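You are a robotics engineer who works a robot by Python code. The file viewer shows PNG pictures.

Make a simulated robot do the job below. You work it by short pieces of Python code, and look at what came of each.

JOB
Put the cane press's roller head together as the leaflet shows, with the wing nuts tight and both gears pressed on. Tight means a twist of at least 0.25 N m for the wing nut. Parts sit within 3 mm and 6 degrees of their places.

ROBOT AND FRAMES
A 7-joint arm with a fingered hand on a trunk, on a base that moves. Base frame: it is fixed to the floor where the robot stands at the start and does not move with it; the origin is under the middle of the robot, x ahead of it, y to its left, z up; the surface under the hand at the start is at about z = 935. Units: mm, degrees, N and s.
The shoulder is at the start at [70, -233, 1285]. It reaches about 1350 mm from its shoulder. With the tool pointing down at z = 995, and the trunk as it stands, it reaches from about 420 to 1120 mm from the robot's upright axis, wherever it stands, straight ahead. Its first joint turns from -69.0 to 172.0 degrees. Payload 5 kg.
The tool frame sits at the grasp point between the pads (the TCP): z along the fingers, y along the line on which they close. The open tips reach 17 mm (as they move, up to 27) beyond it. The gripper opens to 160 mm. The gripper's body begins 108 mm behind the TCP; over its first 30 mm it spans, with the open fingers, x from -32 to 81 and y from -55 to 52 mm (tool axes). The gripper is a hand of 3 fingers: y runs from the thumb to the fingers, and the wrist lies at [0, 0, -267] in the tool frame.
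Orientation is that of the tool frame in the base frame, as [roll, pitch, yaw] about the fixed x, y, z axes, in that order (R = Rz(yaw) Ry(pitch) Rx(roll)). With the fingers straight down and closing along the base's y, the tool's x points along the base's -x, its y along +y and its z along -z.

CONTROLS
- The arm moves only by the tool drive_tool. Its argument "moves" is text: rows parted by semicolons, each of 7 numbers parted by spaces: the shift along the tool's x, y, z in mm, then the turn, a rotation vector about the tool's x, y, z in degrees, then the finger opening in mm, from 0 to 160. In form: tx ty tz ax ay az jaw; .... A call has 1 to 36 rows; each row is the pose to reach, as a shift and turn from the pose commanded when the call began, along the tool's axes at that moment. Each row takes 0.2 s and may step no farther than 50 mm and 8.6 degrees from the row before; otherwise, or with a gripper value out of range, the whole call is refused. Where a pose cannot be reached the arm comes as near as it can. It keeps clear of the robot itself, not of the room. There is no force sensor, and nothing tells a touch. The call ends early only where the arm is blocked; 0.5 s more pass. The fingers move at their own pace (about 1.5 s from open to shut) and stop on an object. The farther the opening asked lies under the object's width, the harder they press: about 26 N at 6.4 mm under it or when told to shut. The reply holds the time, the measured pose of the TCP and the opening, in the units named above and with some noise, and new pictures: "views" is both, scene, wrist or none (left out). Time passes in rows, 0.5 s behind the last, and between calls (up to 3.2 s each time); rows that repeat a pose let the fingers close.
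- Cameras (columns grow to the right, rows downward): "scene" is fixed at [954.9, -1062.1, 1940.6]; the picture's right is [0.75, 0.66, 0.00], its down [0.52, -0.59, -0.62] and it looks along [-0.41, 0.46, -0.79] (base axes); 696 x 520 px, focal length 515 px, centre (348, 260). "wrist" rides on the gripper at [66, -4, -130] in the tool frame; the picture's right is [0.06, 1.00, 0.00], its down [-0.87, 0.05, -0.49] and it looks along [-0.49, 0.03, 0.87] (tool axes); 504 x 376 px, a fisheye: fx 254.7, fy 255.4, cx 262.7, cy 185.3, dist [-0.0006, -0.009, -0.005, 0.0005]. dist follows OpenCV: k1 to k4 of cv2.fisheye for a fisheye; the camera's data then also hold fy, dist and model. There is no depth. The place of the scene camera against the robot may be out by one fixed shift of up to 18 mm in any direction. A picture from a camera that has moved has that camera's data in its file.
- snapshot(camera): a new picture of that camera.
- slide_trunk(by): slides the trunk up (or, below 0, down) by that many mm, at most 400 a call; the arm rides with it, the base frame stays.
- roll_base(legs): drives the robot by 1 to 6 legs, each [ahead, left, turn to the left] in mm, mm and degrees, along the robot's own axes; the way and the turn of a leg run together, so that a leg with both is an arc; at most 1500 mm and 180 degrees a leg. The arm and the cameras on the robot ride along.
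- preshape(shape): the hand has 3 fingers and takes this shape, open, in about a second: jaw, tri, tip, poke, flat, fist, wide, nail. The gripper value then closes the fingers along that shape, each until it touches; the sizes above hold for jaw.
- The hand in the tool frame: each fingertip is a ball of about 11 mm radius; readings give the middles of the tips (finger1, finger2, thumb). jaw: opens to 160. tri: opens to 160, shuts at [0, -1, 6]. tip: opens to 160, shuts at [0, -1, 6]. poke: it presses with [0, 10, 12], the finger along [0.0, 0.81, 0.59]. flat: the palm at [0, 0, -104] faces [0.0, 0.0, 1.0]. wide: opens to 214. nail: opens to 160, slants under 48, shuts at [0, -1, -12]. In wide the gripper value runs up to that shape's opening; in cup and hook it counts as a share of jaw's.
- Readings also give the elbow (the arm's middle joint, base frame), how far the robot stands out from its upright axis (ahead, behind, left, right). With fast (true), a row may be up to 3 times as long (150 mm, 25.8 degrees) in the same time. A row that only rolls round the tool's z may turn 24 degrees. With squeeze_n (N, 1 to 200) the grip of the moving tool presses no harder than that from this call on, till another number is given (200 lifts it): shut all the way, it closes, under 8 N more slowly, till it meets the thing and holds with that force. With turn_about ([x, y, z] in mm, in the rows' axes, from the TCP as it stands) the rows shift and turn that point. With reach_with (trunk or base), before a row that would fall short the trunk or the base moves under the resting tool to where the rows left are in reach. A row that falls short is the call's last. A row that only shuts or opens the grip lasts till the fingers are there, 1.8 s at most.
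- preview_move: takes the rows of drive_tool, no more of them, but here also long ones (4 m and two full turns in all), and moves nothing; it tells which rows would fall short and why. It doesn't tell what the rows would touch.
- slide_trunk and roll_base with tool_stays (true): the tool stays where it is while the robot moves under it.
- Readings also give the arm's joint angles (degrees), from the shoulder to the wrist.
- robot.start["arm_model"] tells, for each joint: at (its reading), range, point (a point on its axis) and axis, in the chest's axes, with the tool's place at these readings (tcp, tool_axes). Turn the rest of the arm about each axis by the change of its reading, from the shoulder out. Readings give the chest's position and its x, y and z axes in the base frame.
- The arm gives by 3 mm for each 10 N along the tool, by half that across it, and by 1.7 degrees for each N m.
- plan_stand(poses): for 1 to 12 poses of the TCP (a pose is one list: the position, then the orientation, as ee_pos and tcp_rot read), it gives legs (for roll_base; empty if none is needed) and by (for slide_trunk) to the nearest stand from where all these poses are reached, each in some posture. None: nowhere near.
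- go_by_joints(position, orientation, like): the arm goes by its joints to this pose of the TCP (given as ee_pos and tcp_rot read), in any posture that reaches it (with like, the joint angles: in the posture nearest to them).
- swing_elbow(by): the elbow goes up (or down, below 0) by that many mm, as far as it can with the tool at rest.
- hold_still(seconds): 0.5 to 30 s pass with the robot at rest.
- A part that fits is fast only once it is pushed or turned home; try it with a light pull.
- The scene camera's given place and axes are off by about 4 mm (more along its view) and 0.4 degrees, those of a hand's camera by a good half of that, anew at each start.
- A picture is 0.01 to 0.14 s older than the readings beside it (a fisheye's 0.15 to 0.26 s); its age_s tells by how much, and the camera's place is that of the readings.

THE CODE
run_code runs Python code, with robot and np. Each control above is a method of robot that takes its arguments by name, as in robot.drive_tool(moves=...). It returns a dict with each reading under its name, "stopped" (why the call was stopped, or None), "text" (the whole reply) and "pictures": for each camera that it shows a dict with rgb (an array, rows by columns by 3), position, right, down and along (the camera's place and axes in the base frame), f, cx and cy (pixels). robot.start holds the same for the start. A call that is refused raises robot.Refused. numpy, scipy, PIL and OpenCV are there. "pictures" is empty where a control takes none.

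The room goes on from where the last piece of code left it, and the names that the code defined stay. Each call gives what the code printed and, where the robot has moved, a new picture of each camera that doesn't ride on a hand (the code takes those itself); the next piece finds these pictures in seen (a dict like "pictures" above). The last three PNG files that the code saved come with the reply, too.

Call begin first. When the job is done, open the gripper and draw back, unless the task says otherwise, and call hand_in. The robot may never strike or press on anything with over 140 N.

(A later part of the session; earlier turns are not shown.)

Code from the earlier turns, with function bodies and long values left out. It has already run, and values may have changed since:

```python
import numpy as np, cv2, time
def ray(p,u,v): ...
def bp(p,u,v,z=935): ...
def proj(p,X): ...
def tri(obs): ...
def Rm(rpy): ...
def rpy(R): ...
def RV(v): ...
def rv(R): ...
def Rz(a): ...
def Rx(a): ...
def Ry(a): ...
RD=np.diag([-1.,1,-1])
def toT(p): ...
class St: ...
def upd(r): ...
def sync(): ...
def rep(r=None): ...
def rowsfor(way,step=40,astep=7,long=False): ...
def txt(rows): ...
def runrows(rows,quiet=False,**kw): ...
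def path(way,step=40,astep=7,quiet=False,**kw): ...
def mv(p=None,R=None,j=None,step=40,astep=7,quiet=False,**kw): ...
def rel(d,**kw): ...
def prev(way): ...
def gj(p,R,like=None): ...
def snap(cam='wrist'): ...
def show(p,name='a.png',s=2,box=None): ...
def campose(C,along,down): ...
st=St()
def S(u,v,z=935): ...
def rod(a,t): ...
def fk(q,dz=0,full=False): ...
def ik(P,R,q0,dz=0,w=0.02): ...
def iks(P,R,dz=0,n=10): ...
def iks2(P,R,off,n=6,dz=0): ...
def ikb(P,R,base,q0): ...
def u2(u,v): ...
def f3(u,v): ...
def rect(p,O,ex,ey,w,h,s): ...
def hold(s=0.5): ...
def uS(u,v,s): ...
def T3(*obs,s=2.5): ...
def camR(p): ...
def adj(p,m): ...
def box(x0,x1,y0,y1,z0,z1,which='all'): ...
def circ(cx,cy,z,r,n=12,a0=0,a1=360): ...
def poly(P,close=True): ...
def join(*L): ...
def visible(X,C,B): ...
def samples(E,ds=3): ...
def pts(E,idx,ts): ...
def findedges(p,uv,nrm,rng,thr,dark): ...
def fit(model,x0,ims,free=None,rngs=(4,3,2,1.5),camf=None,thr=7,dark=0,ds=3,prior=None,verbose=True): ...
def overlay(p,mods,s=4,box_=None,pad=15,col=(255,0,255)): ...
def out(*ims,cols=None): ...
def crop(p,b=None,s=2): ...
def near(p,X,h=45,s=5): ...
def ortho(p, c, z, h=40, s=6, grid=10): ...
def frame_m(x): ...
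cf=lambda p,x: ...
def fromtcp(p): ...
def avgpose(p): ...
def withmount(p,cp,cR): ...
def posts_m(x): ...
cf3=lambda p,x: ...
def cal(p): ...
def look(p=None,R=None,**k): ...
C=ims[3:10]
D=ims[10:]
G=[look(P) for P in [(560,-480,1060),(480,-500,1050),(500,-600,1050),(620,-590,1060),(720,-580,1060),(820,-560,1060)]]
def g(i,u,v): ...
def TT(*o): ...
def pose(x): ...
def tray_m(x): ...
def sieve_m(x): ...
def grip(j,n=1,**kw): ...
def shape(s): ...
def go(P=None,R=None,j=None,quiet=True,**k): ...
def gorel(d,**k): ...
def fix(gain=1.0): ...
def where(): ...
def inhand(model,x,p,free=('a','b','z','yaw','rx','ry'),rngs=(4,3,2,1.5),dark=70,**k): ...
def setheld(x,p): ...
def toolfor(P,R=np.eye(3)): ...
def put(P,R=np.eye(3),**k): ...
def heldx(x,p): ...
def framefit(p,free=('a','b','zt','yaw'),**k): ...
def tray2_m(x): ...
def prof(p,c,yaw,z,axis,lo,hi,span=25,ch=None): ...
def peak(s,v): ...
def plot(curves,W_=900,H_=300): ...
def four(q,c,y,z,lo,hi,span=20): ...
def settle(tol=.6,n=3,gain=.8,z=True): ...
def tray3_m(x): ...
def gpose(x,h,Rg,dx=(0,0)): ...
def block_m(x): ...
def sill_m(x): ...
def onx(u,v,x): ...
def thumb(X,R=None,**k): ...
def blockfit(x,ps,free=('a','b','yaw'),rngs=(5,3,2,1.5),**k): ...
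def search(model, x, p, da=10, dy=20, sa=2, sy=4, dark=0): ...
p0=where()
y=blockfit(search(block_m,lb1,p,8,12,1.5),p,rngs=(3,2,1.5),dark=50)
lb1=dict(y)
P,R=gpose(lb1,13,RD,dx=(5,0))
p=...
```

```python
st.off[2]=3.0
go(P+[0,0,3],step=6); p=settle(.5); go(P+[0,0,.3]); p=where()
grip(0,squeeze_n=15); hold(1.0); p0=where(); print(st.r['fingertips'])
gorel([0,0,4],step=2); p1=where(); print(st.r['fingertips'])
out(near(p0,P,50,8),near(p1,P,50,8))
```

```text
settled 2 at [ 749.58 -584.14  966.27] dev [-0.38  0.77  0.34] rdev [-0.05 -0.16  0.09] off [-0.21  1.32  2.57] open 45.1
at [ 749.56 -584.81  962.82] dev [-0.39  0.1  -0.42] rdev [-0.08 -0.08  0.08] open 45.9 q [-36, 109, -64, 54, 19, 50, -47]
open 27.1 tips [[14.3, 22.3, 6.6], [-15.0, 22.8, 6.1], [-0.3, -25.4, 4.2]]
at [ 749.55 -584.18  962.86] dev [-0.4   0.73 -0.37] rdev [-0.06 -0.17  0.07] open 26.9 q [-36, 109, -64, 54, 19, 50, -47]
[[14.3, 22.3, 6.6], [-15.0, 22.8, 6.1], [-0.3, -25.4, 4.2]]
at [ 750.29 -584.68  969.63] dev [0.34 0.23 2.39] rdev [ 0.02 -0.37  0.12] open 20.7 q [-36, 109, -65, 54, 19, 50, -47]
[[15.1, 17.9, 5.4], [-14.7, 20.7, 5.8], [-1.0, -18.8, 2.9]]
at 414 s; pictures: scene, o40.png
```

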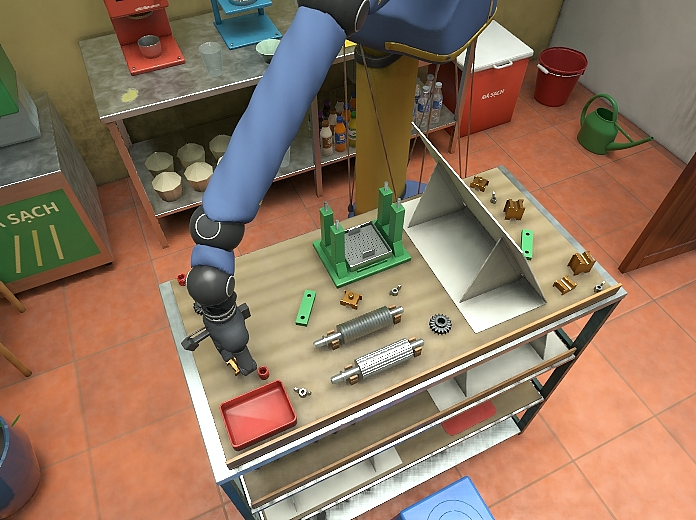

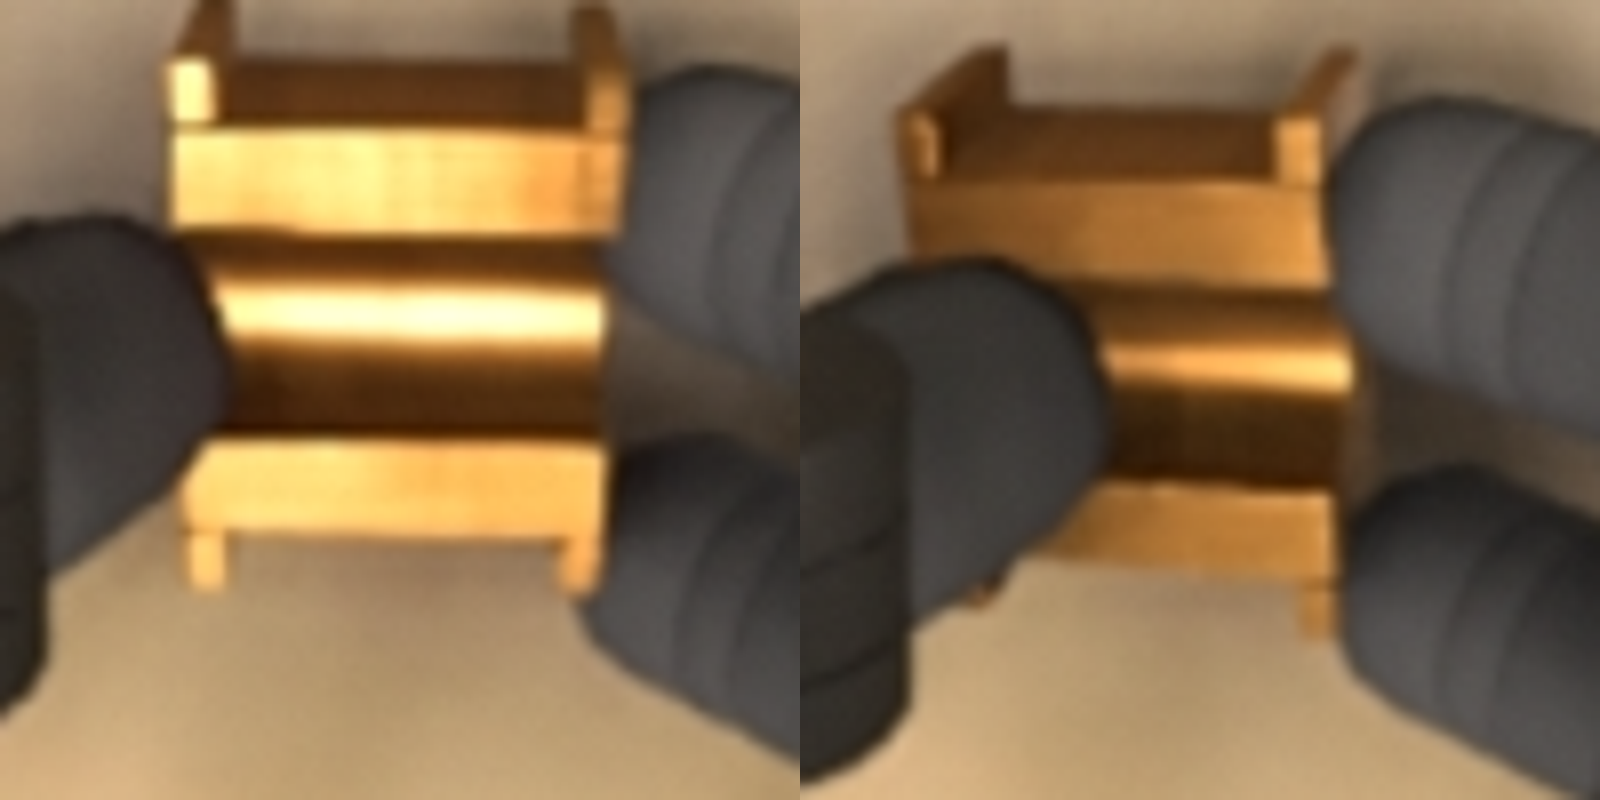

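```python
gorel([0,0,-3],step=2); grip(50); gorel([0,0,25],step=8); p=look()
y=blockfit(search(block_m,lb1,p,8,12,1.5),p,rngs=(3,2,1.5),dark=50); lb1=dict(y)
Rb=Rx(3.5)@RD
P,R=gpose(lb1,13,Rb,dx=(5,0)); go(P+[0,0,15],R,46,step=15); go(P+[0,0,3],step=6); p=settle(.5)
y=blockfit(lb1,p,rngs=(2,1.5),dark=50)
for i in range(4):
    gorel([0,0,-1.2]); p=where(); print(st.r['fingertips'])
out(overlay(p,[block_m(y)],8,pad=25))
```

```text
open 51.3 tips [[15.5, 34.7, 6.1], [-14.9, 34.7, 5.3], [-0.6, -38.5, 6.0]]
{'a': 751.36, 'b': -586.83, 'yaw': 107.86} n 208 med 0.22
settled 2 at [ 749.43 -581.62  966.24] dev [0.03 0.59 0.27] rdev [-0.06  0.13  0.09] off [-0.05  2.31  2.96] open 45.8
{'a': 752.18, 'b': -586.42, 'yaw': 108.23} n 202 med 0.23
at [ 750.05 -583.42  965.07] dev [ 0.65 -1.21  0.29] rdev [-0.05  0.02  0.12] open 45.8 q [-44, 110, -62, 52, 22, 52, -50]
[[15.0, 33.3, 6.2], [-15.5, 33.5, 5.9], [0.2, -35.4, 4.9]]
at [ 749.35 -583.03  964.05] dev [-0.05 -0.82  0.48] rdev [ 0.07 -0.08  0.05] open 47.2 q [-44, 110, -61, 52, 22, 52, -50]
[[15.0, 33.3, 6.2], [-15.5, 33.5, 5.9], [-0.2, -34.1, 4.7]]
at [ 749.39 -583.27  964.97] dev [-0.01 -1.06  2.6 ] rdev [ 0.05 -0.33  0.05] open 46.8 q [-44, 110, -62, 52, 22, 52, -50]
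[[15.0, 33.3, 6.2], [-15.5, 33.5, 5.9], [-0.1, -35.5, 5.0]]
at [ 749.63 -583.83  964.57] dev [ 0.23 -1.62  3.39] rdev [ 0.05 -0.35  0.01] open 45.9 q [-44, 110, -61, 52, 22, 52, -50]
[[15.0, 33.3, 6.2], [-15.5, 33.5, 5.9], [0.7, -34.4, 5.4]]
at 426 s; pictures: scene, o41.png
```

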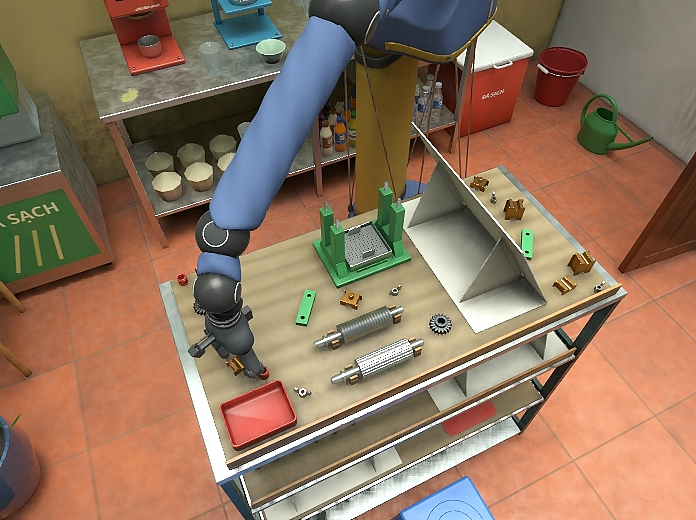

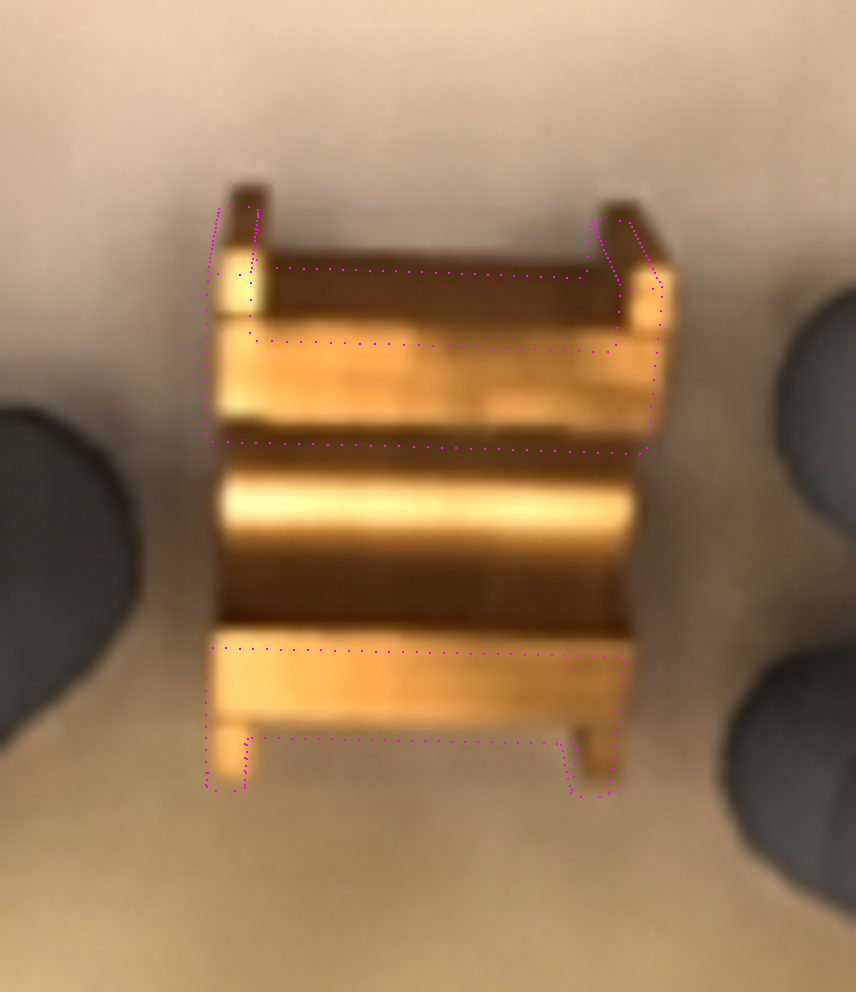

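```python
gorel([0,0,6]); p=look(); y=blockfit(lb1,p,rngs=(3,2,1.5),dark=50)
lb1=dict(y)
Rb=Rx(2)@RD
P,R=gpose(lb1,13.5,Rb,dx=(-7.5,0)); go(P+[0,0,3],R,step=6); p=settle(.5); y=blockfit(lb1,p,rngs=(3,2,1.5),dark=50)
print('block in tool',p['T'][1].T@(pose(y)[1]-p['T'][0]))
go(P,R); p=where()
grip(0,squeeze_n=7); hold(1.5); p0=where(); print(st.r['fingertips'])
gorel([0,0,4],step=2); p1=where(); print(st.r['fingertips'])
out(near(p0,P,50,8),near(p1,P,50,8))
```

```text
{'a': 752.3, 'b': -586.96, 'yaw': 107.96} n 203 med 0.23
settled 2 at [ 754.64 -594.68  966.73] dev [ 0.59 -0.4   0.27] rdev [-0.04  0.04  0.13] off [0.04 1.73 2.53] open 46.6
{'a': 752.61, 'b': -587.27, 'yaw': 108.1} n 203 med 0.17
block in tool [-7.68 -1.18 22.56]
at [ 753.16 -594.36  964.1 ] dev [-0.89 -0.08  0.64] rdev [-0.01  0.03  0.11] open 46.6 q [-43, 108, -62, 50, 22, 52, -50]
open 28.6 tips [[15.6, 24.0, 5.9], [-15.1, 24.6, 5.8], [0.8, -24.7, 5.2]]
at [ 753.66 -594.58  963.57] dev [-0.39 -0.31  0.11] rdev [-0.07  0.04  0.11] open 28.5 q [-43, 108, -61, 49, 22, 52, -50]
[[15.6, 24.0, 5.9], [-15.1, 24.6, 5.8], [0.6, -25.7, 4.6]]
at [ 753.74 -595.33  966.56] dev [-0.31 -1.06 -0.9 ] rdev [-0.08  0.03  0.17] open 28.4 q [-42, 108, -62, 50, 22, 52, -50]
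[[15.6, 24.0, 5.9], [-15.1, 24.6, 5.8], [0.4, -24.8, 2.8]]
at 437 s; pictures: scene, o42.png
```

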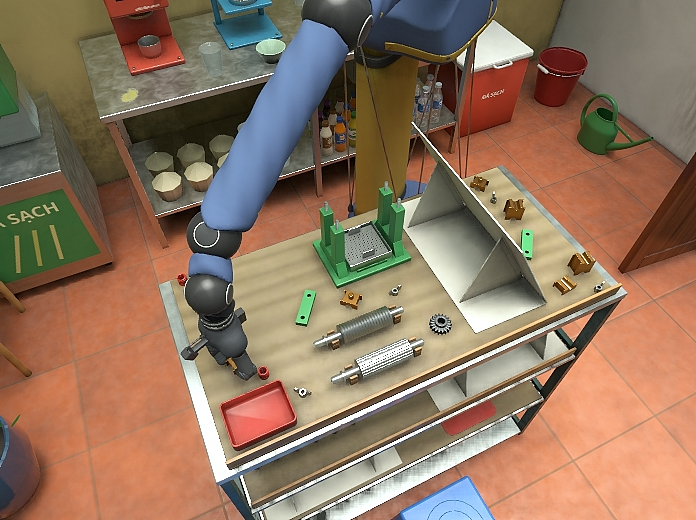

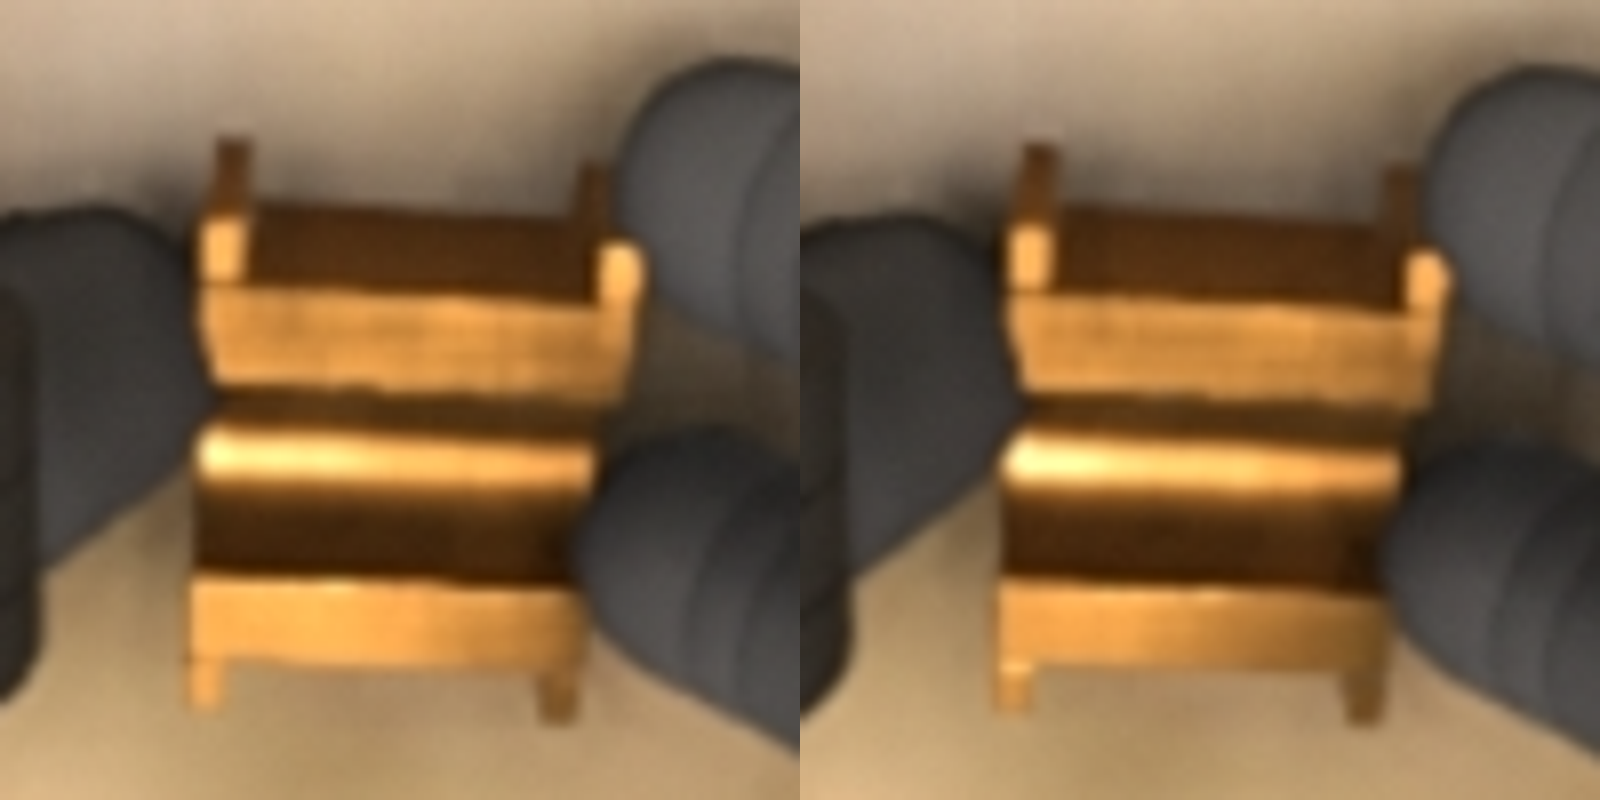

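```python
gorel([0,0,12],step=4); p=where()
y=blockfit(dict(lb1,z=960),p,('a','b','z','yaw','rx','ry'),rngs=(3,2,1.5),dark=50); setheld(y,p)
hold(8); p2=where(); y2=blockfit(heldx(lb1,p2),p2,('a','b','z','yaw','rx','ry'),rngs=(2,1.5),dark=50); setheld(y2,p2)
out(overlay(p,[block_m(y)],8,pad=20),overlay(p2,[block_m(y2)],8,pad=20))
```

```text
at [ 753.82 -594.62  979.99] dev [-0.23 -0.35  0.53] rdev [-0.09 -0.01  0.14] open 28.3 q [-40, 109, -64, 50, 23, 53, -49]
{'a': 752.04, 'b': -586.95, 'z': 960.19, 'yaw': 106.43, 'rx': -1.11, 'ry': 1.25} n 198 med 0.23
held at [-7.87 -1.39 19.75] [ 176.88   -1.1  -178.27]
at [ 753.94 -594.84  980.52] dev [-0.11 -0.56  1.06] rdev [-0.04 -0.02  0.14] open 0.0 q [-40, 109, -64, 50, 23, 53, -49]
{'a': 752.37, 'b': -583.05, 'z': 956.59, 'yaw': 105.5, 'rx': -4.65, 'ry': -0.04} n 29 med 0.17
held at [-11.71  -3.    23.83] [ 173.36    0.18 -177.41]
at 447 s; pictures: scene, o43.png
```

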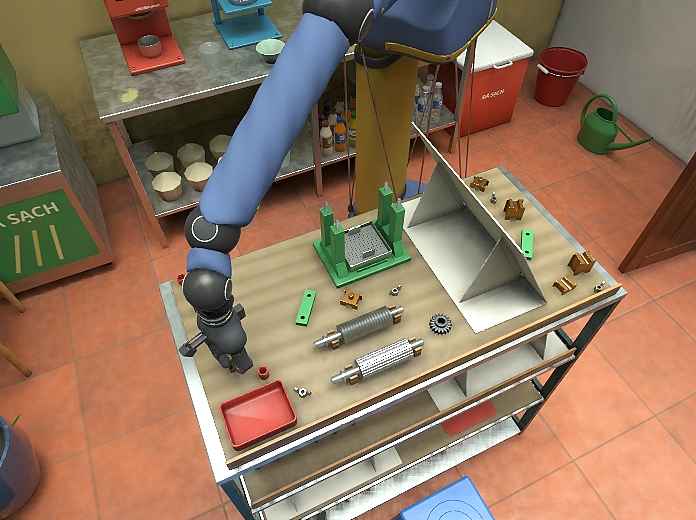

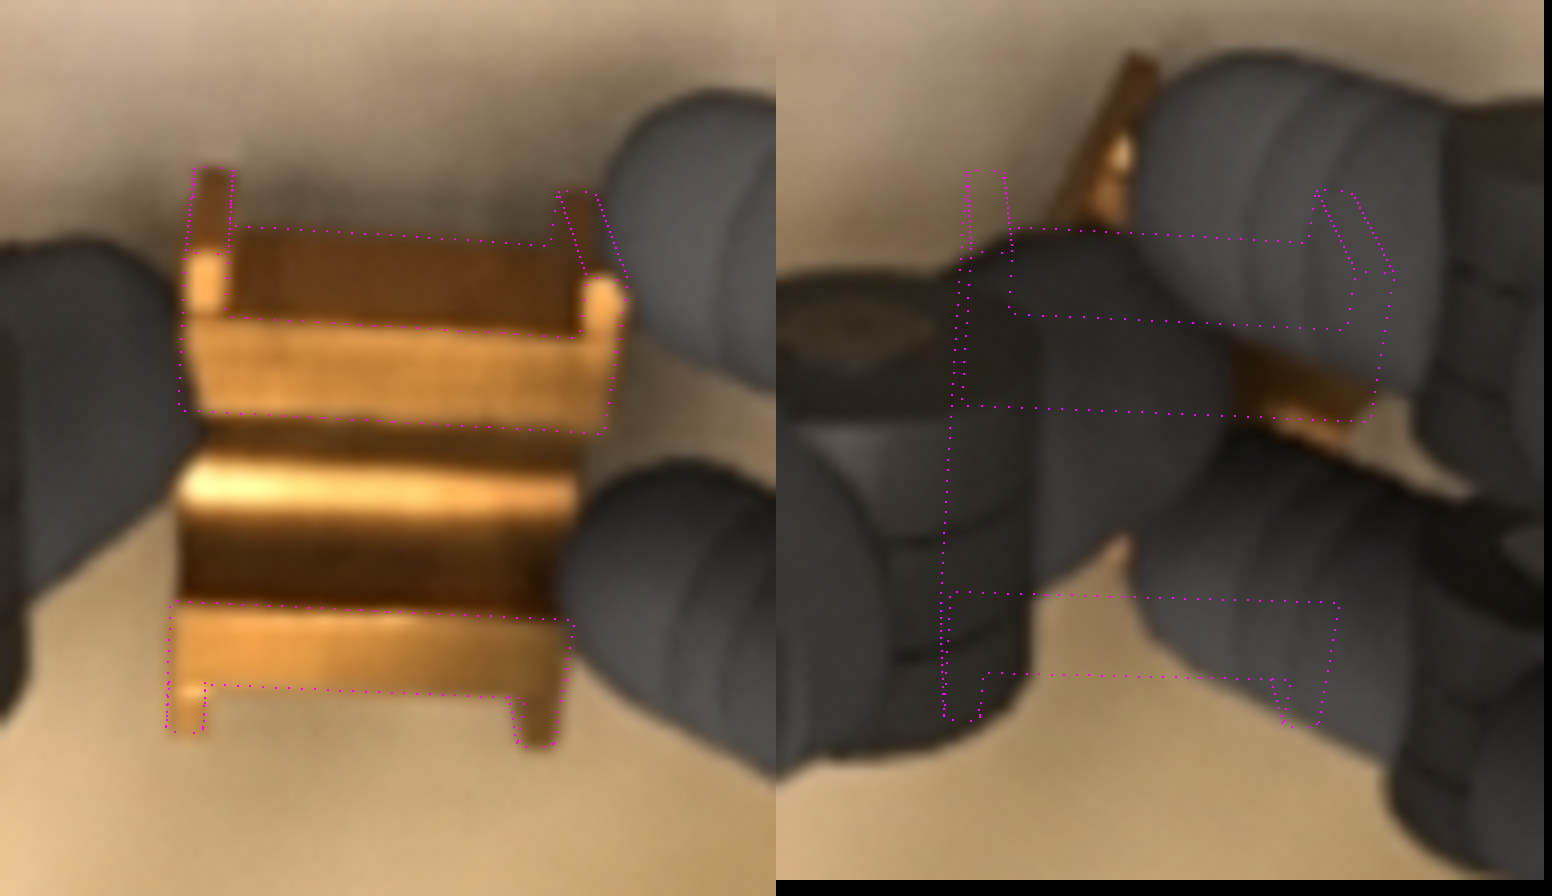

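```python
gorel([0,0,20]); grip(60,squeeze_n=15); p=look()
y=blockfit(search(block_m,dict(lb1,yaw=95),p,12,28,1.5),p,rngs=(3,2,1.5),dark=50); lb1=dict(y)
out(overlay(p,[block_m(y)],8))
shape('nail'); grip(42); p=look(); s=snap('scene')
out(crop(p,(100,60,420,376),2.5),crop(s,(180,290,280,400),8))
```

```text
open 59.4 tips [[14.5, 39.3, 6.3], [-14.9, 39.1, 6.5], [0.8, -41.8, 4.3]]
{'a': 748.71, 'b': -586.48, 'yaw': 85.17} n 220 med 0.16
nail 159.2 [[15.8, 89.0, 7.2], [-14.8, 87.6, 7.4], [0.6, -90.9, 6.2]]
open 40.2 tips [[15.2, 30.0, -12.5], [-15.6, 30.0, -11.5], [-1.1, -33.4, -12.9]]
at 454 s; pictures: scene, o44.png, o45.png
```

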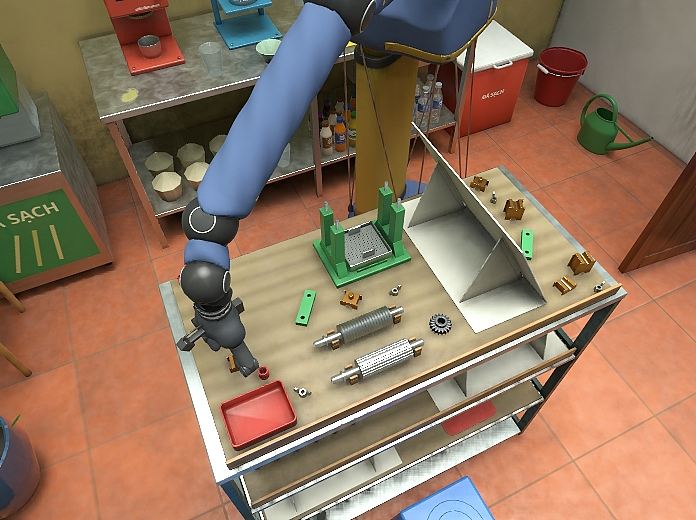

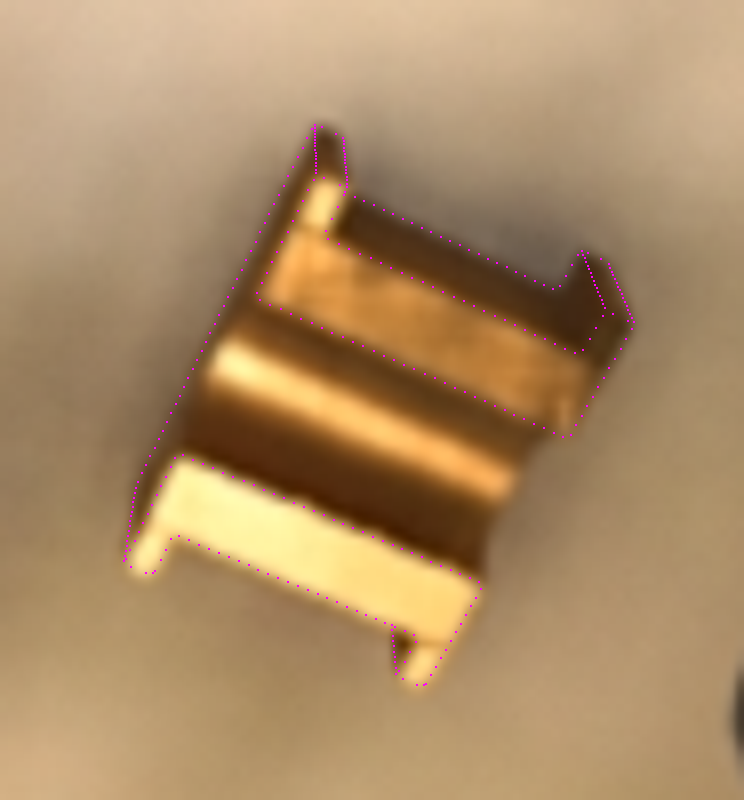

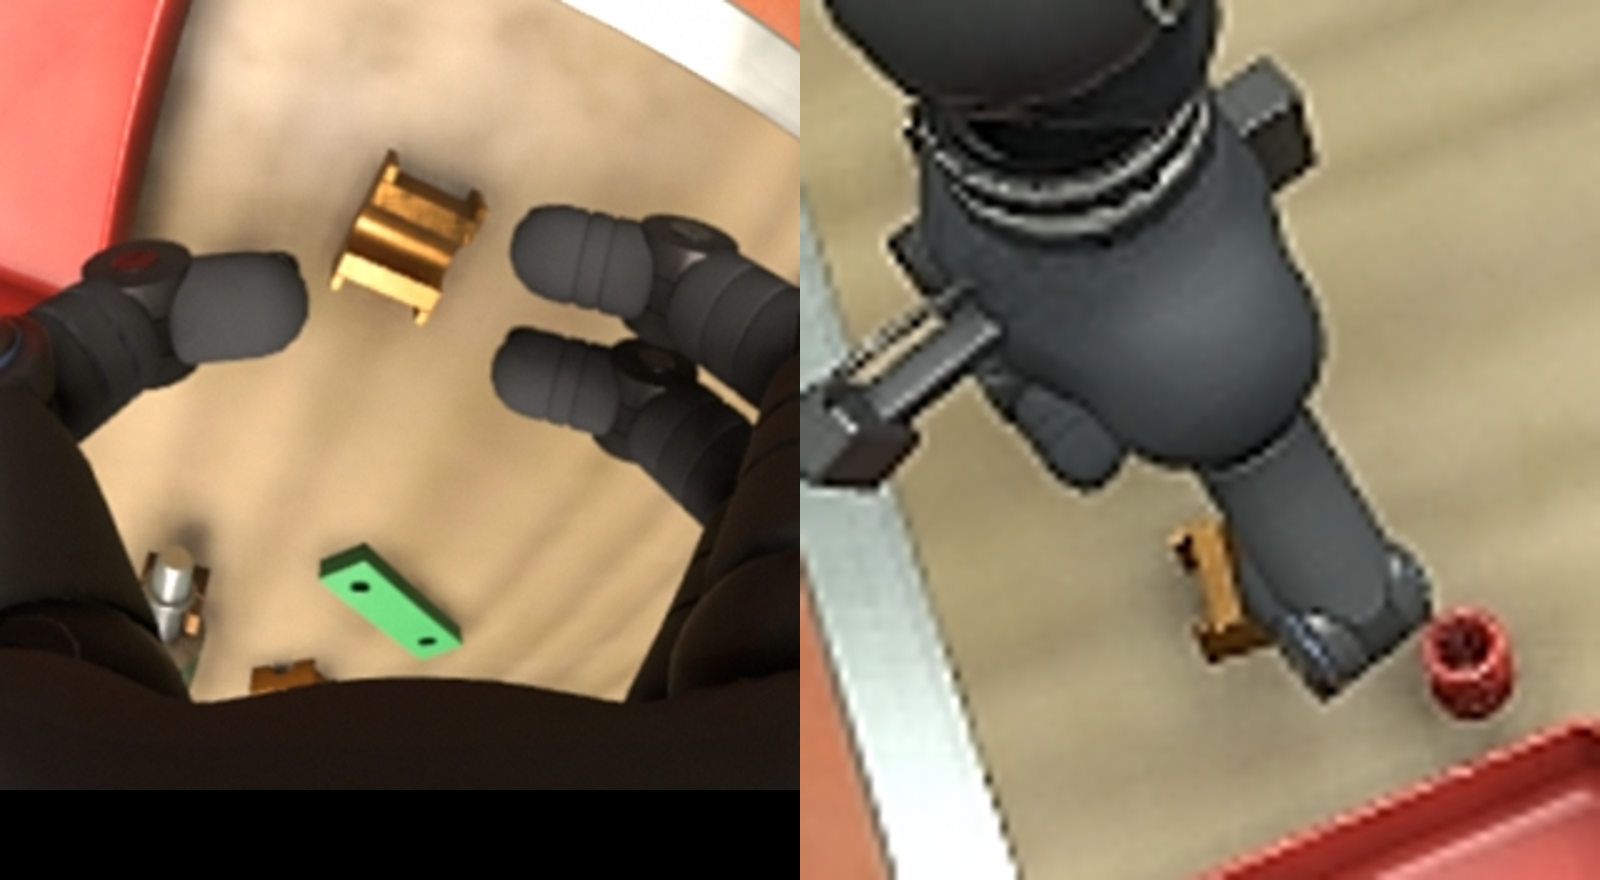

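```python
Rt=Rz(lb1['yaw']); P=np.array([lb1['a'],lb1['b'],958])+Rt@[0,-1,0]
go(P+[0,0,25],Rt@RD,step=10); go(P,step=8); p=settle(.6)
for i in range(10):
    gorel([0,0,-1.5]); p=where()
    if p['T'][0][2]-st.gp[2]>1.8: break
print(st.r['fingertips'])
out(crop(p,(130,90,400,260),5))
```

```text
settled 2 at [ 750.18 -586.12  957.56] dev [ 0.47  0.44 -0.44] rdev [-0.27  0.1  -0.13] off [-1.19  1.26  3.16] open 40.7
at [ 750.55 -585.45  957.34] dev [0.84 1.12 0.84] rdev [-0.31  0.13 -0.15] open 40.7 q [-35, 108, -63, 54, 13, 50, -35]
at [ 750.72 -586.93  954.86] dev [ 1.02 -0.37 -0.14] rdev [-0.29  0.12 -0.14] open 40.7 q [-35, 108, -63, 53, 13, 50, -35]
at [ 751.19 -587.44  953.93] dev [ 1.48 -0.88  0.43] rdev [-0.33  0.08 -0.13] open 40.7 q [-35, 108, -62, 53, 13, 50, -35]
at [ 750.84 -587.15  952.1 ] dev [ 1.14 -0.59  0.1 ] rdev [-0.3   0.13 -0.11] open 40.7 q [-35, 108, -62, 53, 13, 50, -35]
at [ 751.52 -586.59  950.73] dev [ 1.81 -0.02  0.23] rdev [-0.33  0.1  -0.16] open 40.7 q [-36, 108, -62, 53, 13, 50, -35]
at [ 750.72 -586.46  949.5 ] dev [1.01 0.1  0.5 ] rdev [-0.29  0.1  -0.17] open 40.7 q [-36, 108, -62, 53, 13, 50, -35]
at [ 751.74 -586.8   948.34] dev [ 2.03 -0.23  0.84] rdev [-0.31  0.09 -0.16] open 40.7 q [-36, 108, -61, 53, 13, 50, -35]
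at [ 751.32 -585.84  946.04] dev [1.61 0.72 0.04] rdev [-0.31  0.11 -0.19] open 40.7 q [-36, 108, -61, 53, 12, 50, -35]
at [ 751.13 -587.    944.1 ] dev [ 1.42 -0.44 -0.4 ] rdev [-0.3   0.1  -0.18] open 40.7 q [-36, 107, -61, 53, 12, 50, -35]
at [ 749.46 -586.58  942.59] dev [-0.24 -0.02 -0.41] rdev [-0.32  0.1  -0.1 ] open 41.2 q [-36, 107, -61, 53, 12, 50, -35]
[[15.0, 30.7, -11.3], [-15.3, 31.2, -12.0], [-0.1, -32.7, -14.4]]
at 470 s; pictures: scene, o46.png
```

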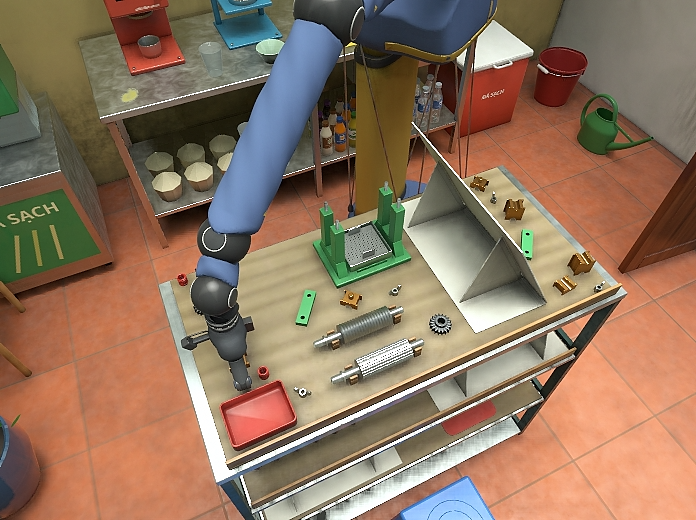

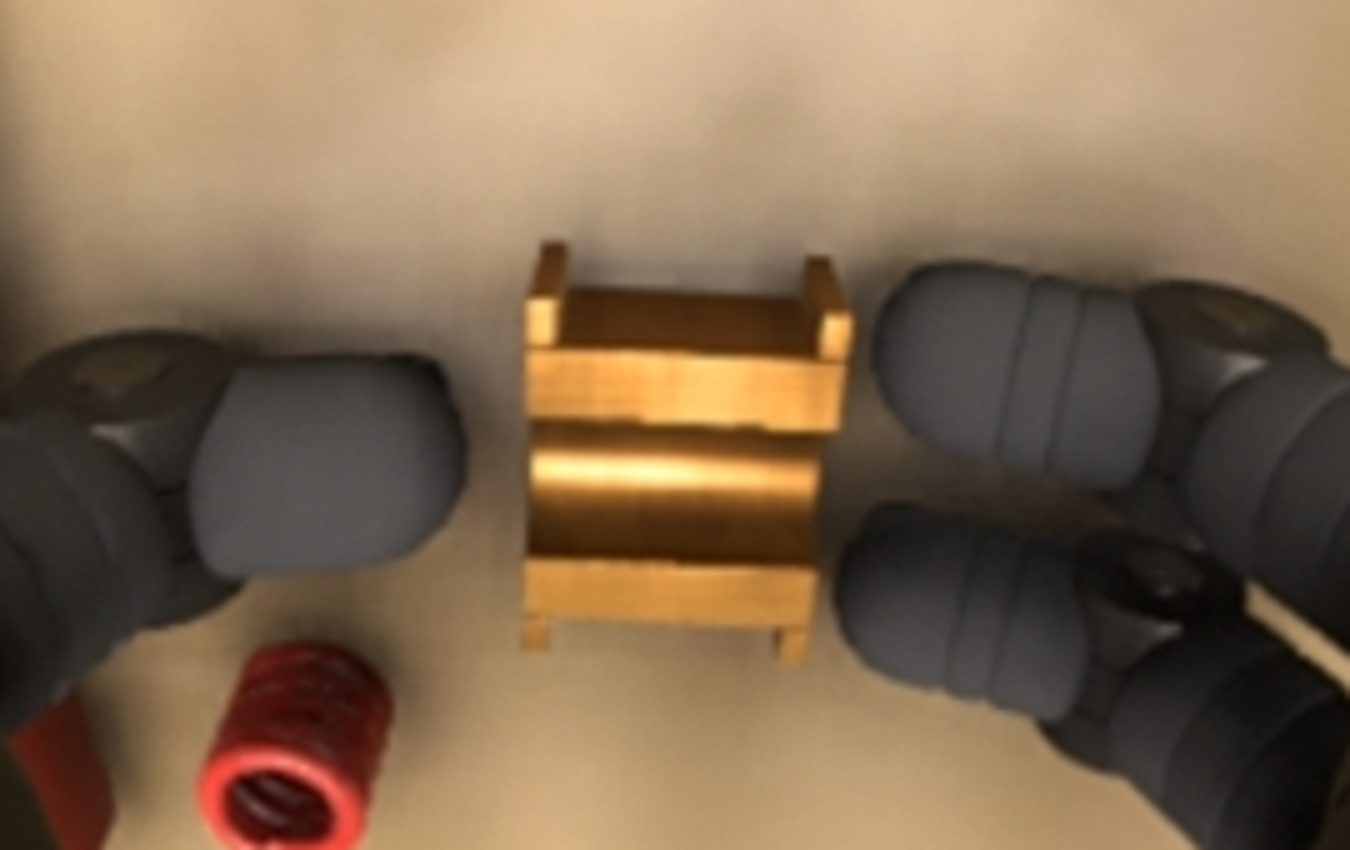

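```python
for i in range(4):
    gorel([0,0,-1.2]); p=where()
    if p['T'][0][2]-st.gp[2]>1.2: break
print(st.r['fingertips'])
grip(0,squeeze_n=8); hold(1.0); p0=where(); print(st.r['fingertips'])
gorel([0,0,6],step=3); p1=where(); print(st.r['fingertips'])
y=blockfit(dict(lb1,z=948),p1,('a','b','z','yaw','rx','ry'),rngs=(3,2,1.5),dark=50); setheld(y,p1)
hold(8); p2=where(); y2=blockfit(heldx(lb1,p2),p2,('a','b','z','yaw','rx','ry'),rngs=(2,1.5),dark=50); setheld(y2,p2)
out(overlay(p1,[block_m(y)],8,pad=20),overlay(p2,[block_m(y2)],8,pad=20))
```

```text
at [ 749.66 -586.66  942.52] dev [-0.05 -0.1   0.72] rdev [-0.43  0.2   0.  ] open 41.4 q [-37, 107, -61, 53, 12, 50, -36]
at [ 750.75 -586.12  943.29] dev [1.04 0.45 2.69] rdev [-0.31  0.3  -0.03] open 41.5 q [-37, 107, -60, 52, 12, 50, -36]
[[15.4, 31.4, -11.9], [-14.9, 32.5, -12.4], [-0.1, -32.7, -14.4]]
open 30.2 tips [[14.6, 24.7, -11.9], [-15.8, 23.8, -13.0], [0.1, -27.1, -14.3]]
at [ 751.47 -586.78  941.64] dev [ 1.76 -0.22  1.04] rdev [-0.31  0.14 -0.17] open 28.7 q [-37, 107, -60, 53, 12, 50, -36]
[[15.3, 24.2, -13.6], [-15.8, 23.8, -13.0], [0.1, -25.9, -14.2]]
at [ 750.29 -585.66  947.86] dev [0.58 0.9  1.26] rdev [-0.28 -0.06 -0.08] open 27.1 q [-36, 108, -62, 53, 13, 50, -35]
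[[14.7, 23.2, -12.1], [-15.2, 22.9, -11.9], [0.0, -25.1, -14.2]]
{'a': 747.44, 'b': -585.85, 'z': 947.28, 'yaw': 85.07, 'rx': 9.08, 'ry': -0.03} n 139 med 0.17
held at [0.43 2.83 0.57] [-170.83    0.31 -179.98]
at [ 751.07 -586.69  948.09] dev [ 1.36 -0.13  1.49] rdev [-0.31 -0.12 -0.09] open 25.7 q [-36, 108, -62, 53, 13, 50, -35]
{'a': 748.64, 'b': -586.89, 'z': 947.08, 'yaw': 84.74, 'rx': 9.37, 'ry': 0.08} n 148 med 0.19
held at [0.4  2.4  1.01] [-170.49    0.22 -179.66]
at 484 s; pictures: scene, o47.png
```

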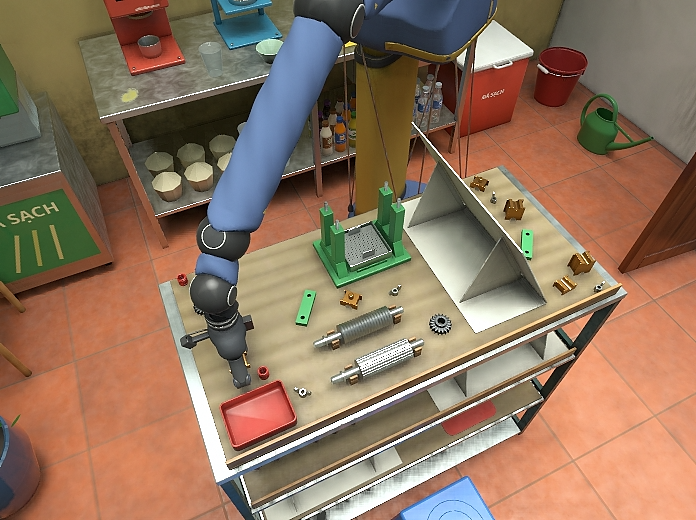

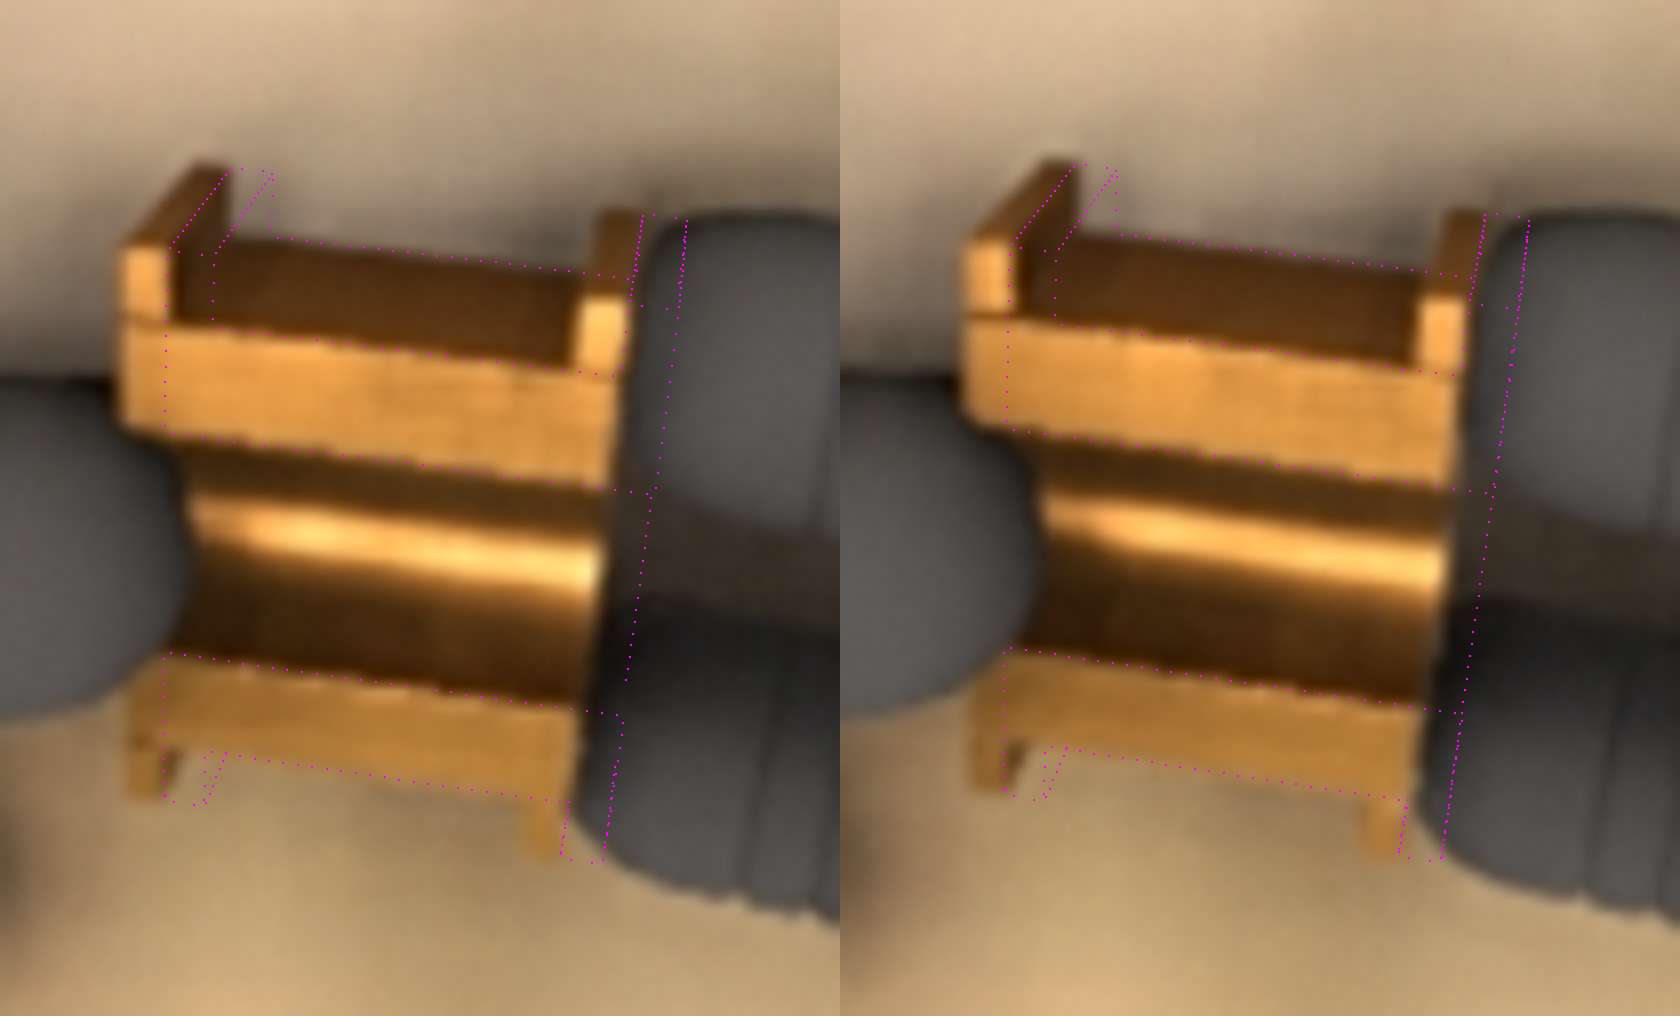

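```python
gorel([0,0,7],step=3); p1=where()
y=blockfit(heldx(lb1,p1),p1,('a','b','z','yaw','rx','ry'),rngs=(3,2,1.5),dark=50)
Rr,tt=pose(y); y['a'],y['b']=(tt+Rr@[0,-3,0])[:2]
y=blockfit(y,p1,('a','b','z','yaw','rx','ry'),rngs=(2,1.5),dark=50); setheld(y,p1)
hold(10); p2=where(); y2=blockfit(heldx(lb1,p2),p2,('a','b','z','yaw','rx','ry'),rngs=(2,1.5),dark=50); setheld(y2,p2)
def bar_m(x):
    L=[box(-x['w'],x['w'],-x['l'],x['l'],0,x['h'])]+[circ(s*x['d'],0,x['h'],x['r'],12) for s in(-1,1)]
    return (*join(*L),*pose(x))
h1=bp(G[0],*g(0,414,317)[1:],954);h2=bp(G[0],*g(0,361,362)[1:],954);print(h1,h2)
br=dict(a=(h1[0]+h2[0])/2,b=(h1[1]+h2[1])/2,z=944,yaw=np.degrees(np.arctan2(h2[1]-h1[1],h2[0]-h1[0])),w=45,l=13,h=10,d=30,r=4.5)
br=fit(bar_m,br,[G[0],G[1],G[4],C[0],C[1],D[3],D[0]],rngs=(3,2,1.5),ds=2)
out(overlay(p2,[block_m(y2)],8,pad=20),overlay(G[0],[bar_m(br)],8))
```

```text
at [ 750.3  -586.38  953.13] dev [ 0.59  0.18 -0.47] rdev [-0.25  0.08 -0.17] open 22.6 q [-35, 108, -62, 54, 13, 50, -35]
{'a': 748.48, 'b': -586.93, 'z': 951.25, 'yaw': 84.45, 'rx': 13.5, 'ry': 0.38} n 139 med 0.17
{'a': 751.27, 'b': -586.78, 'z': 949.92, 'yaw': 84.85, 'rx': 15.28, 'ry': -0.12} n 186 med 0.15
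held at [ 0.29 -1.    3.21] [-164.78    0.37 -179.84]
at [ 750.3  -586.38  953.03] dev [ 0.6   0.18 -0.57] rdev [-0.25  0.08 -0.17] open 22.6 q [-35, 108, -62, 54, 13, 50, -35]
{'a': 750.77, 'b': -586.53, 'z': 949.23, 'yaw': 85.49, 'rx': 11.46, 'ry': 0.57} n 161 med 0.22
held at [ 0.09 -0.48  3.8 ] [-168.59   -0.31  179.46]
[ 659.86 -387.04  954.  ] [ 708.36 -423.07  954.  ]
{'a': 683.39, 'b': -405.26, 'z': 942.98, 'yaw': -36.31, 'w': 44.88, 'l': 12.99, 'h': 11.08, 'd': 30.04, 'r': 4.42} n 1279 med 0.27
at 496 s; pictures: scene, o48.png
```

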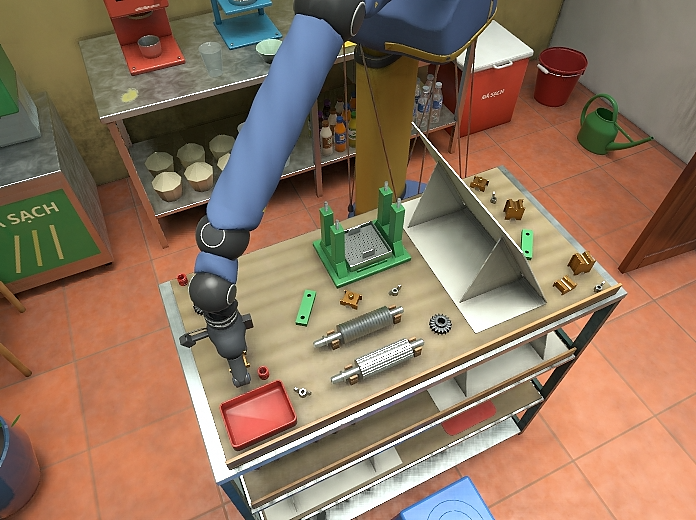

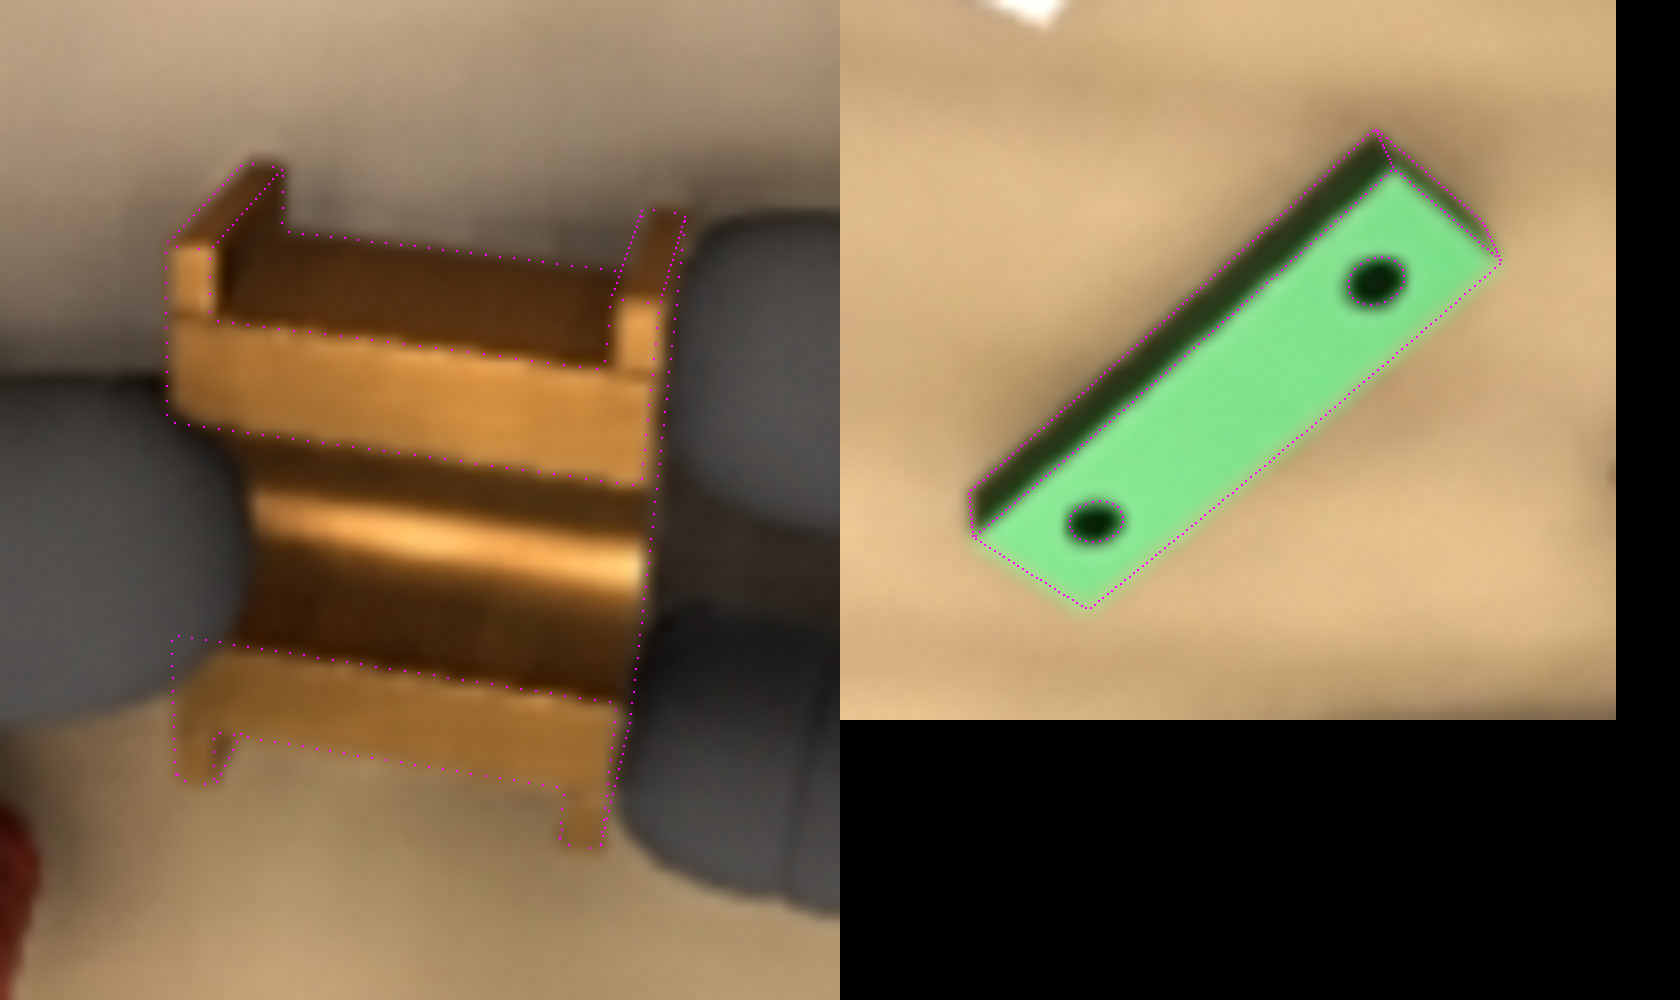

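```python
gorel([0,0,-10],step=3); grip(44); gorel([0,0,45],step=10); p=look()
y=blockfit(search(block_m,dict(lb1,rx=0,ry=0),p,8,12,1.5),p,rngs=(3,2,1.5),dark=50); lb1=dict(y)
Rt=Rz(lb1['yaw']-90); P=np.array([lb1['a'],lb1['b'],943.0])+Rt@[0,3.2,0]
go(P+[0,0,45],Rt@RD,47); go(P+[0,0,22],step=8); p=settle(.6); y=blockfit(lb1,p,rngs=(3,2,1.5),dark=50); print('block in tool',p['T'][1].T@(pose(y)[1]-p['T'][0]),st.r['fingertips'])
out(overlay(p,[block_m(y)],6,pad=40))
```

```text
open 44.6 tips [[14.9, 33.2, -11.9], [-14.4, 35.9, -12.6], [-0.7, -33.4, -13.2]]
{'a': 752.24, 'b': -586.94, 'yaw': 85.36} n 205 med 0.19
settled 2 at [ 751.89 -582.93  966.2 ] dev [-0.61  0.83  1.2 ] rdev [ 0.12  0.21 -0.04] off [0.24 1.62 1.16] open 48.2
{'a': 752.21, 'b': -586.62, 'yaw': 85.55} n 201 med 0.14
block in tool [-0.71 -3.7  22.06] [[14.6, 34.2, -11.7], [-15.4, 34.1, -12.9], [0.0, -34.6, -13.0]]
at 508 s; pictures: scene, o49.png
```

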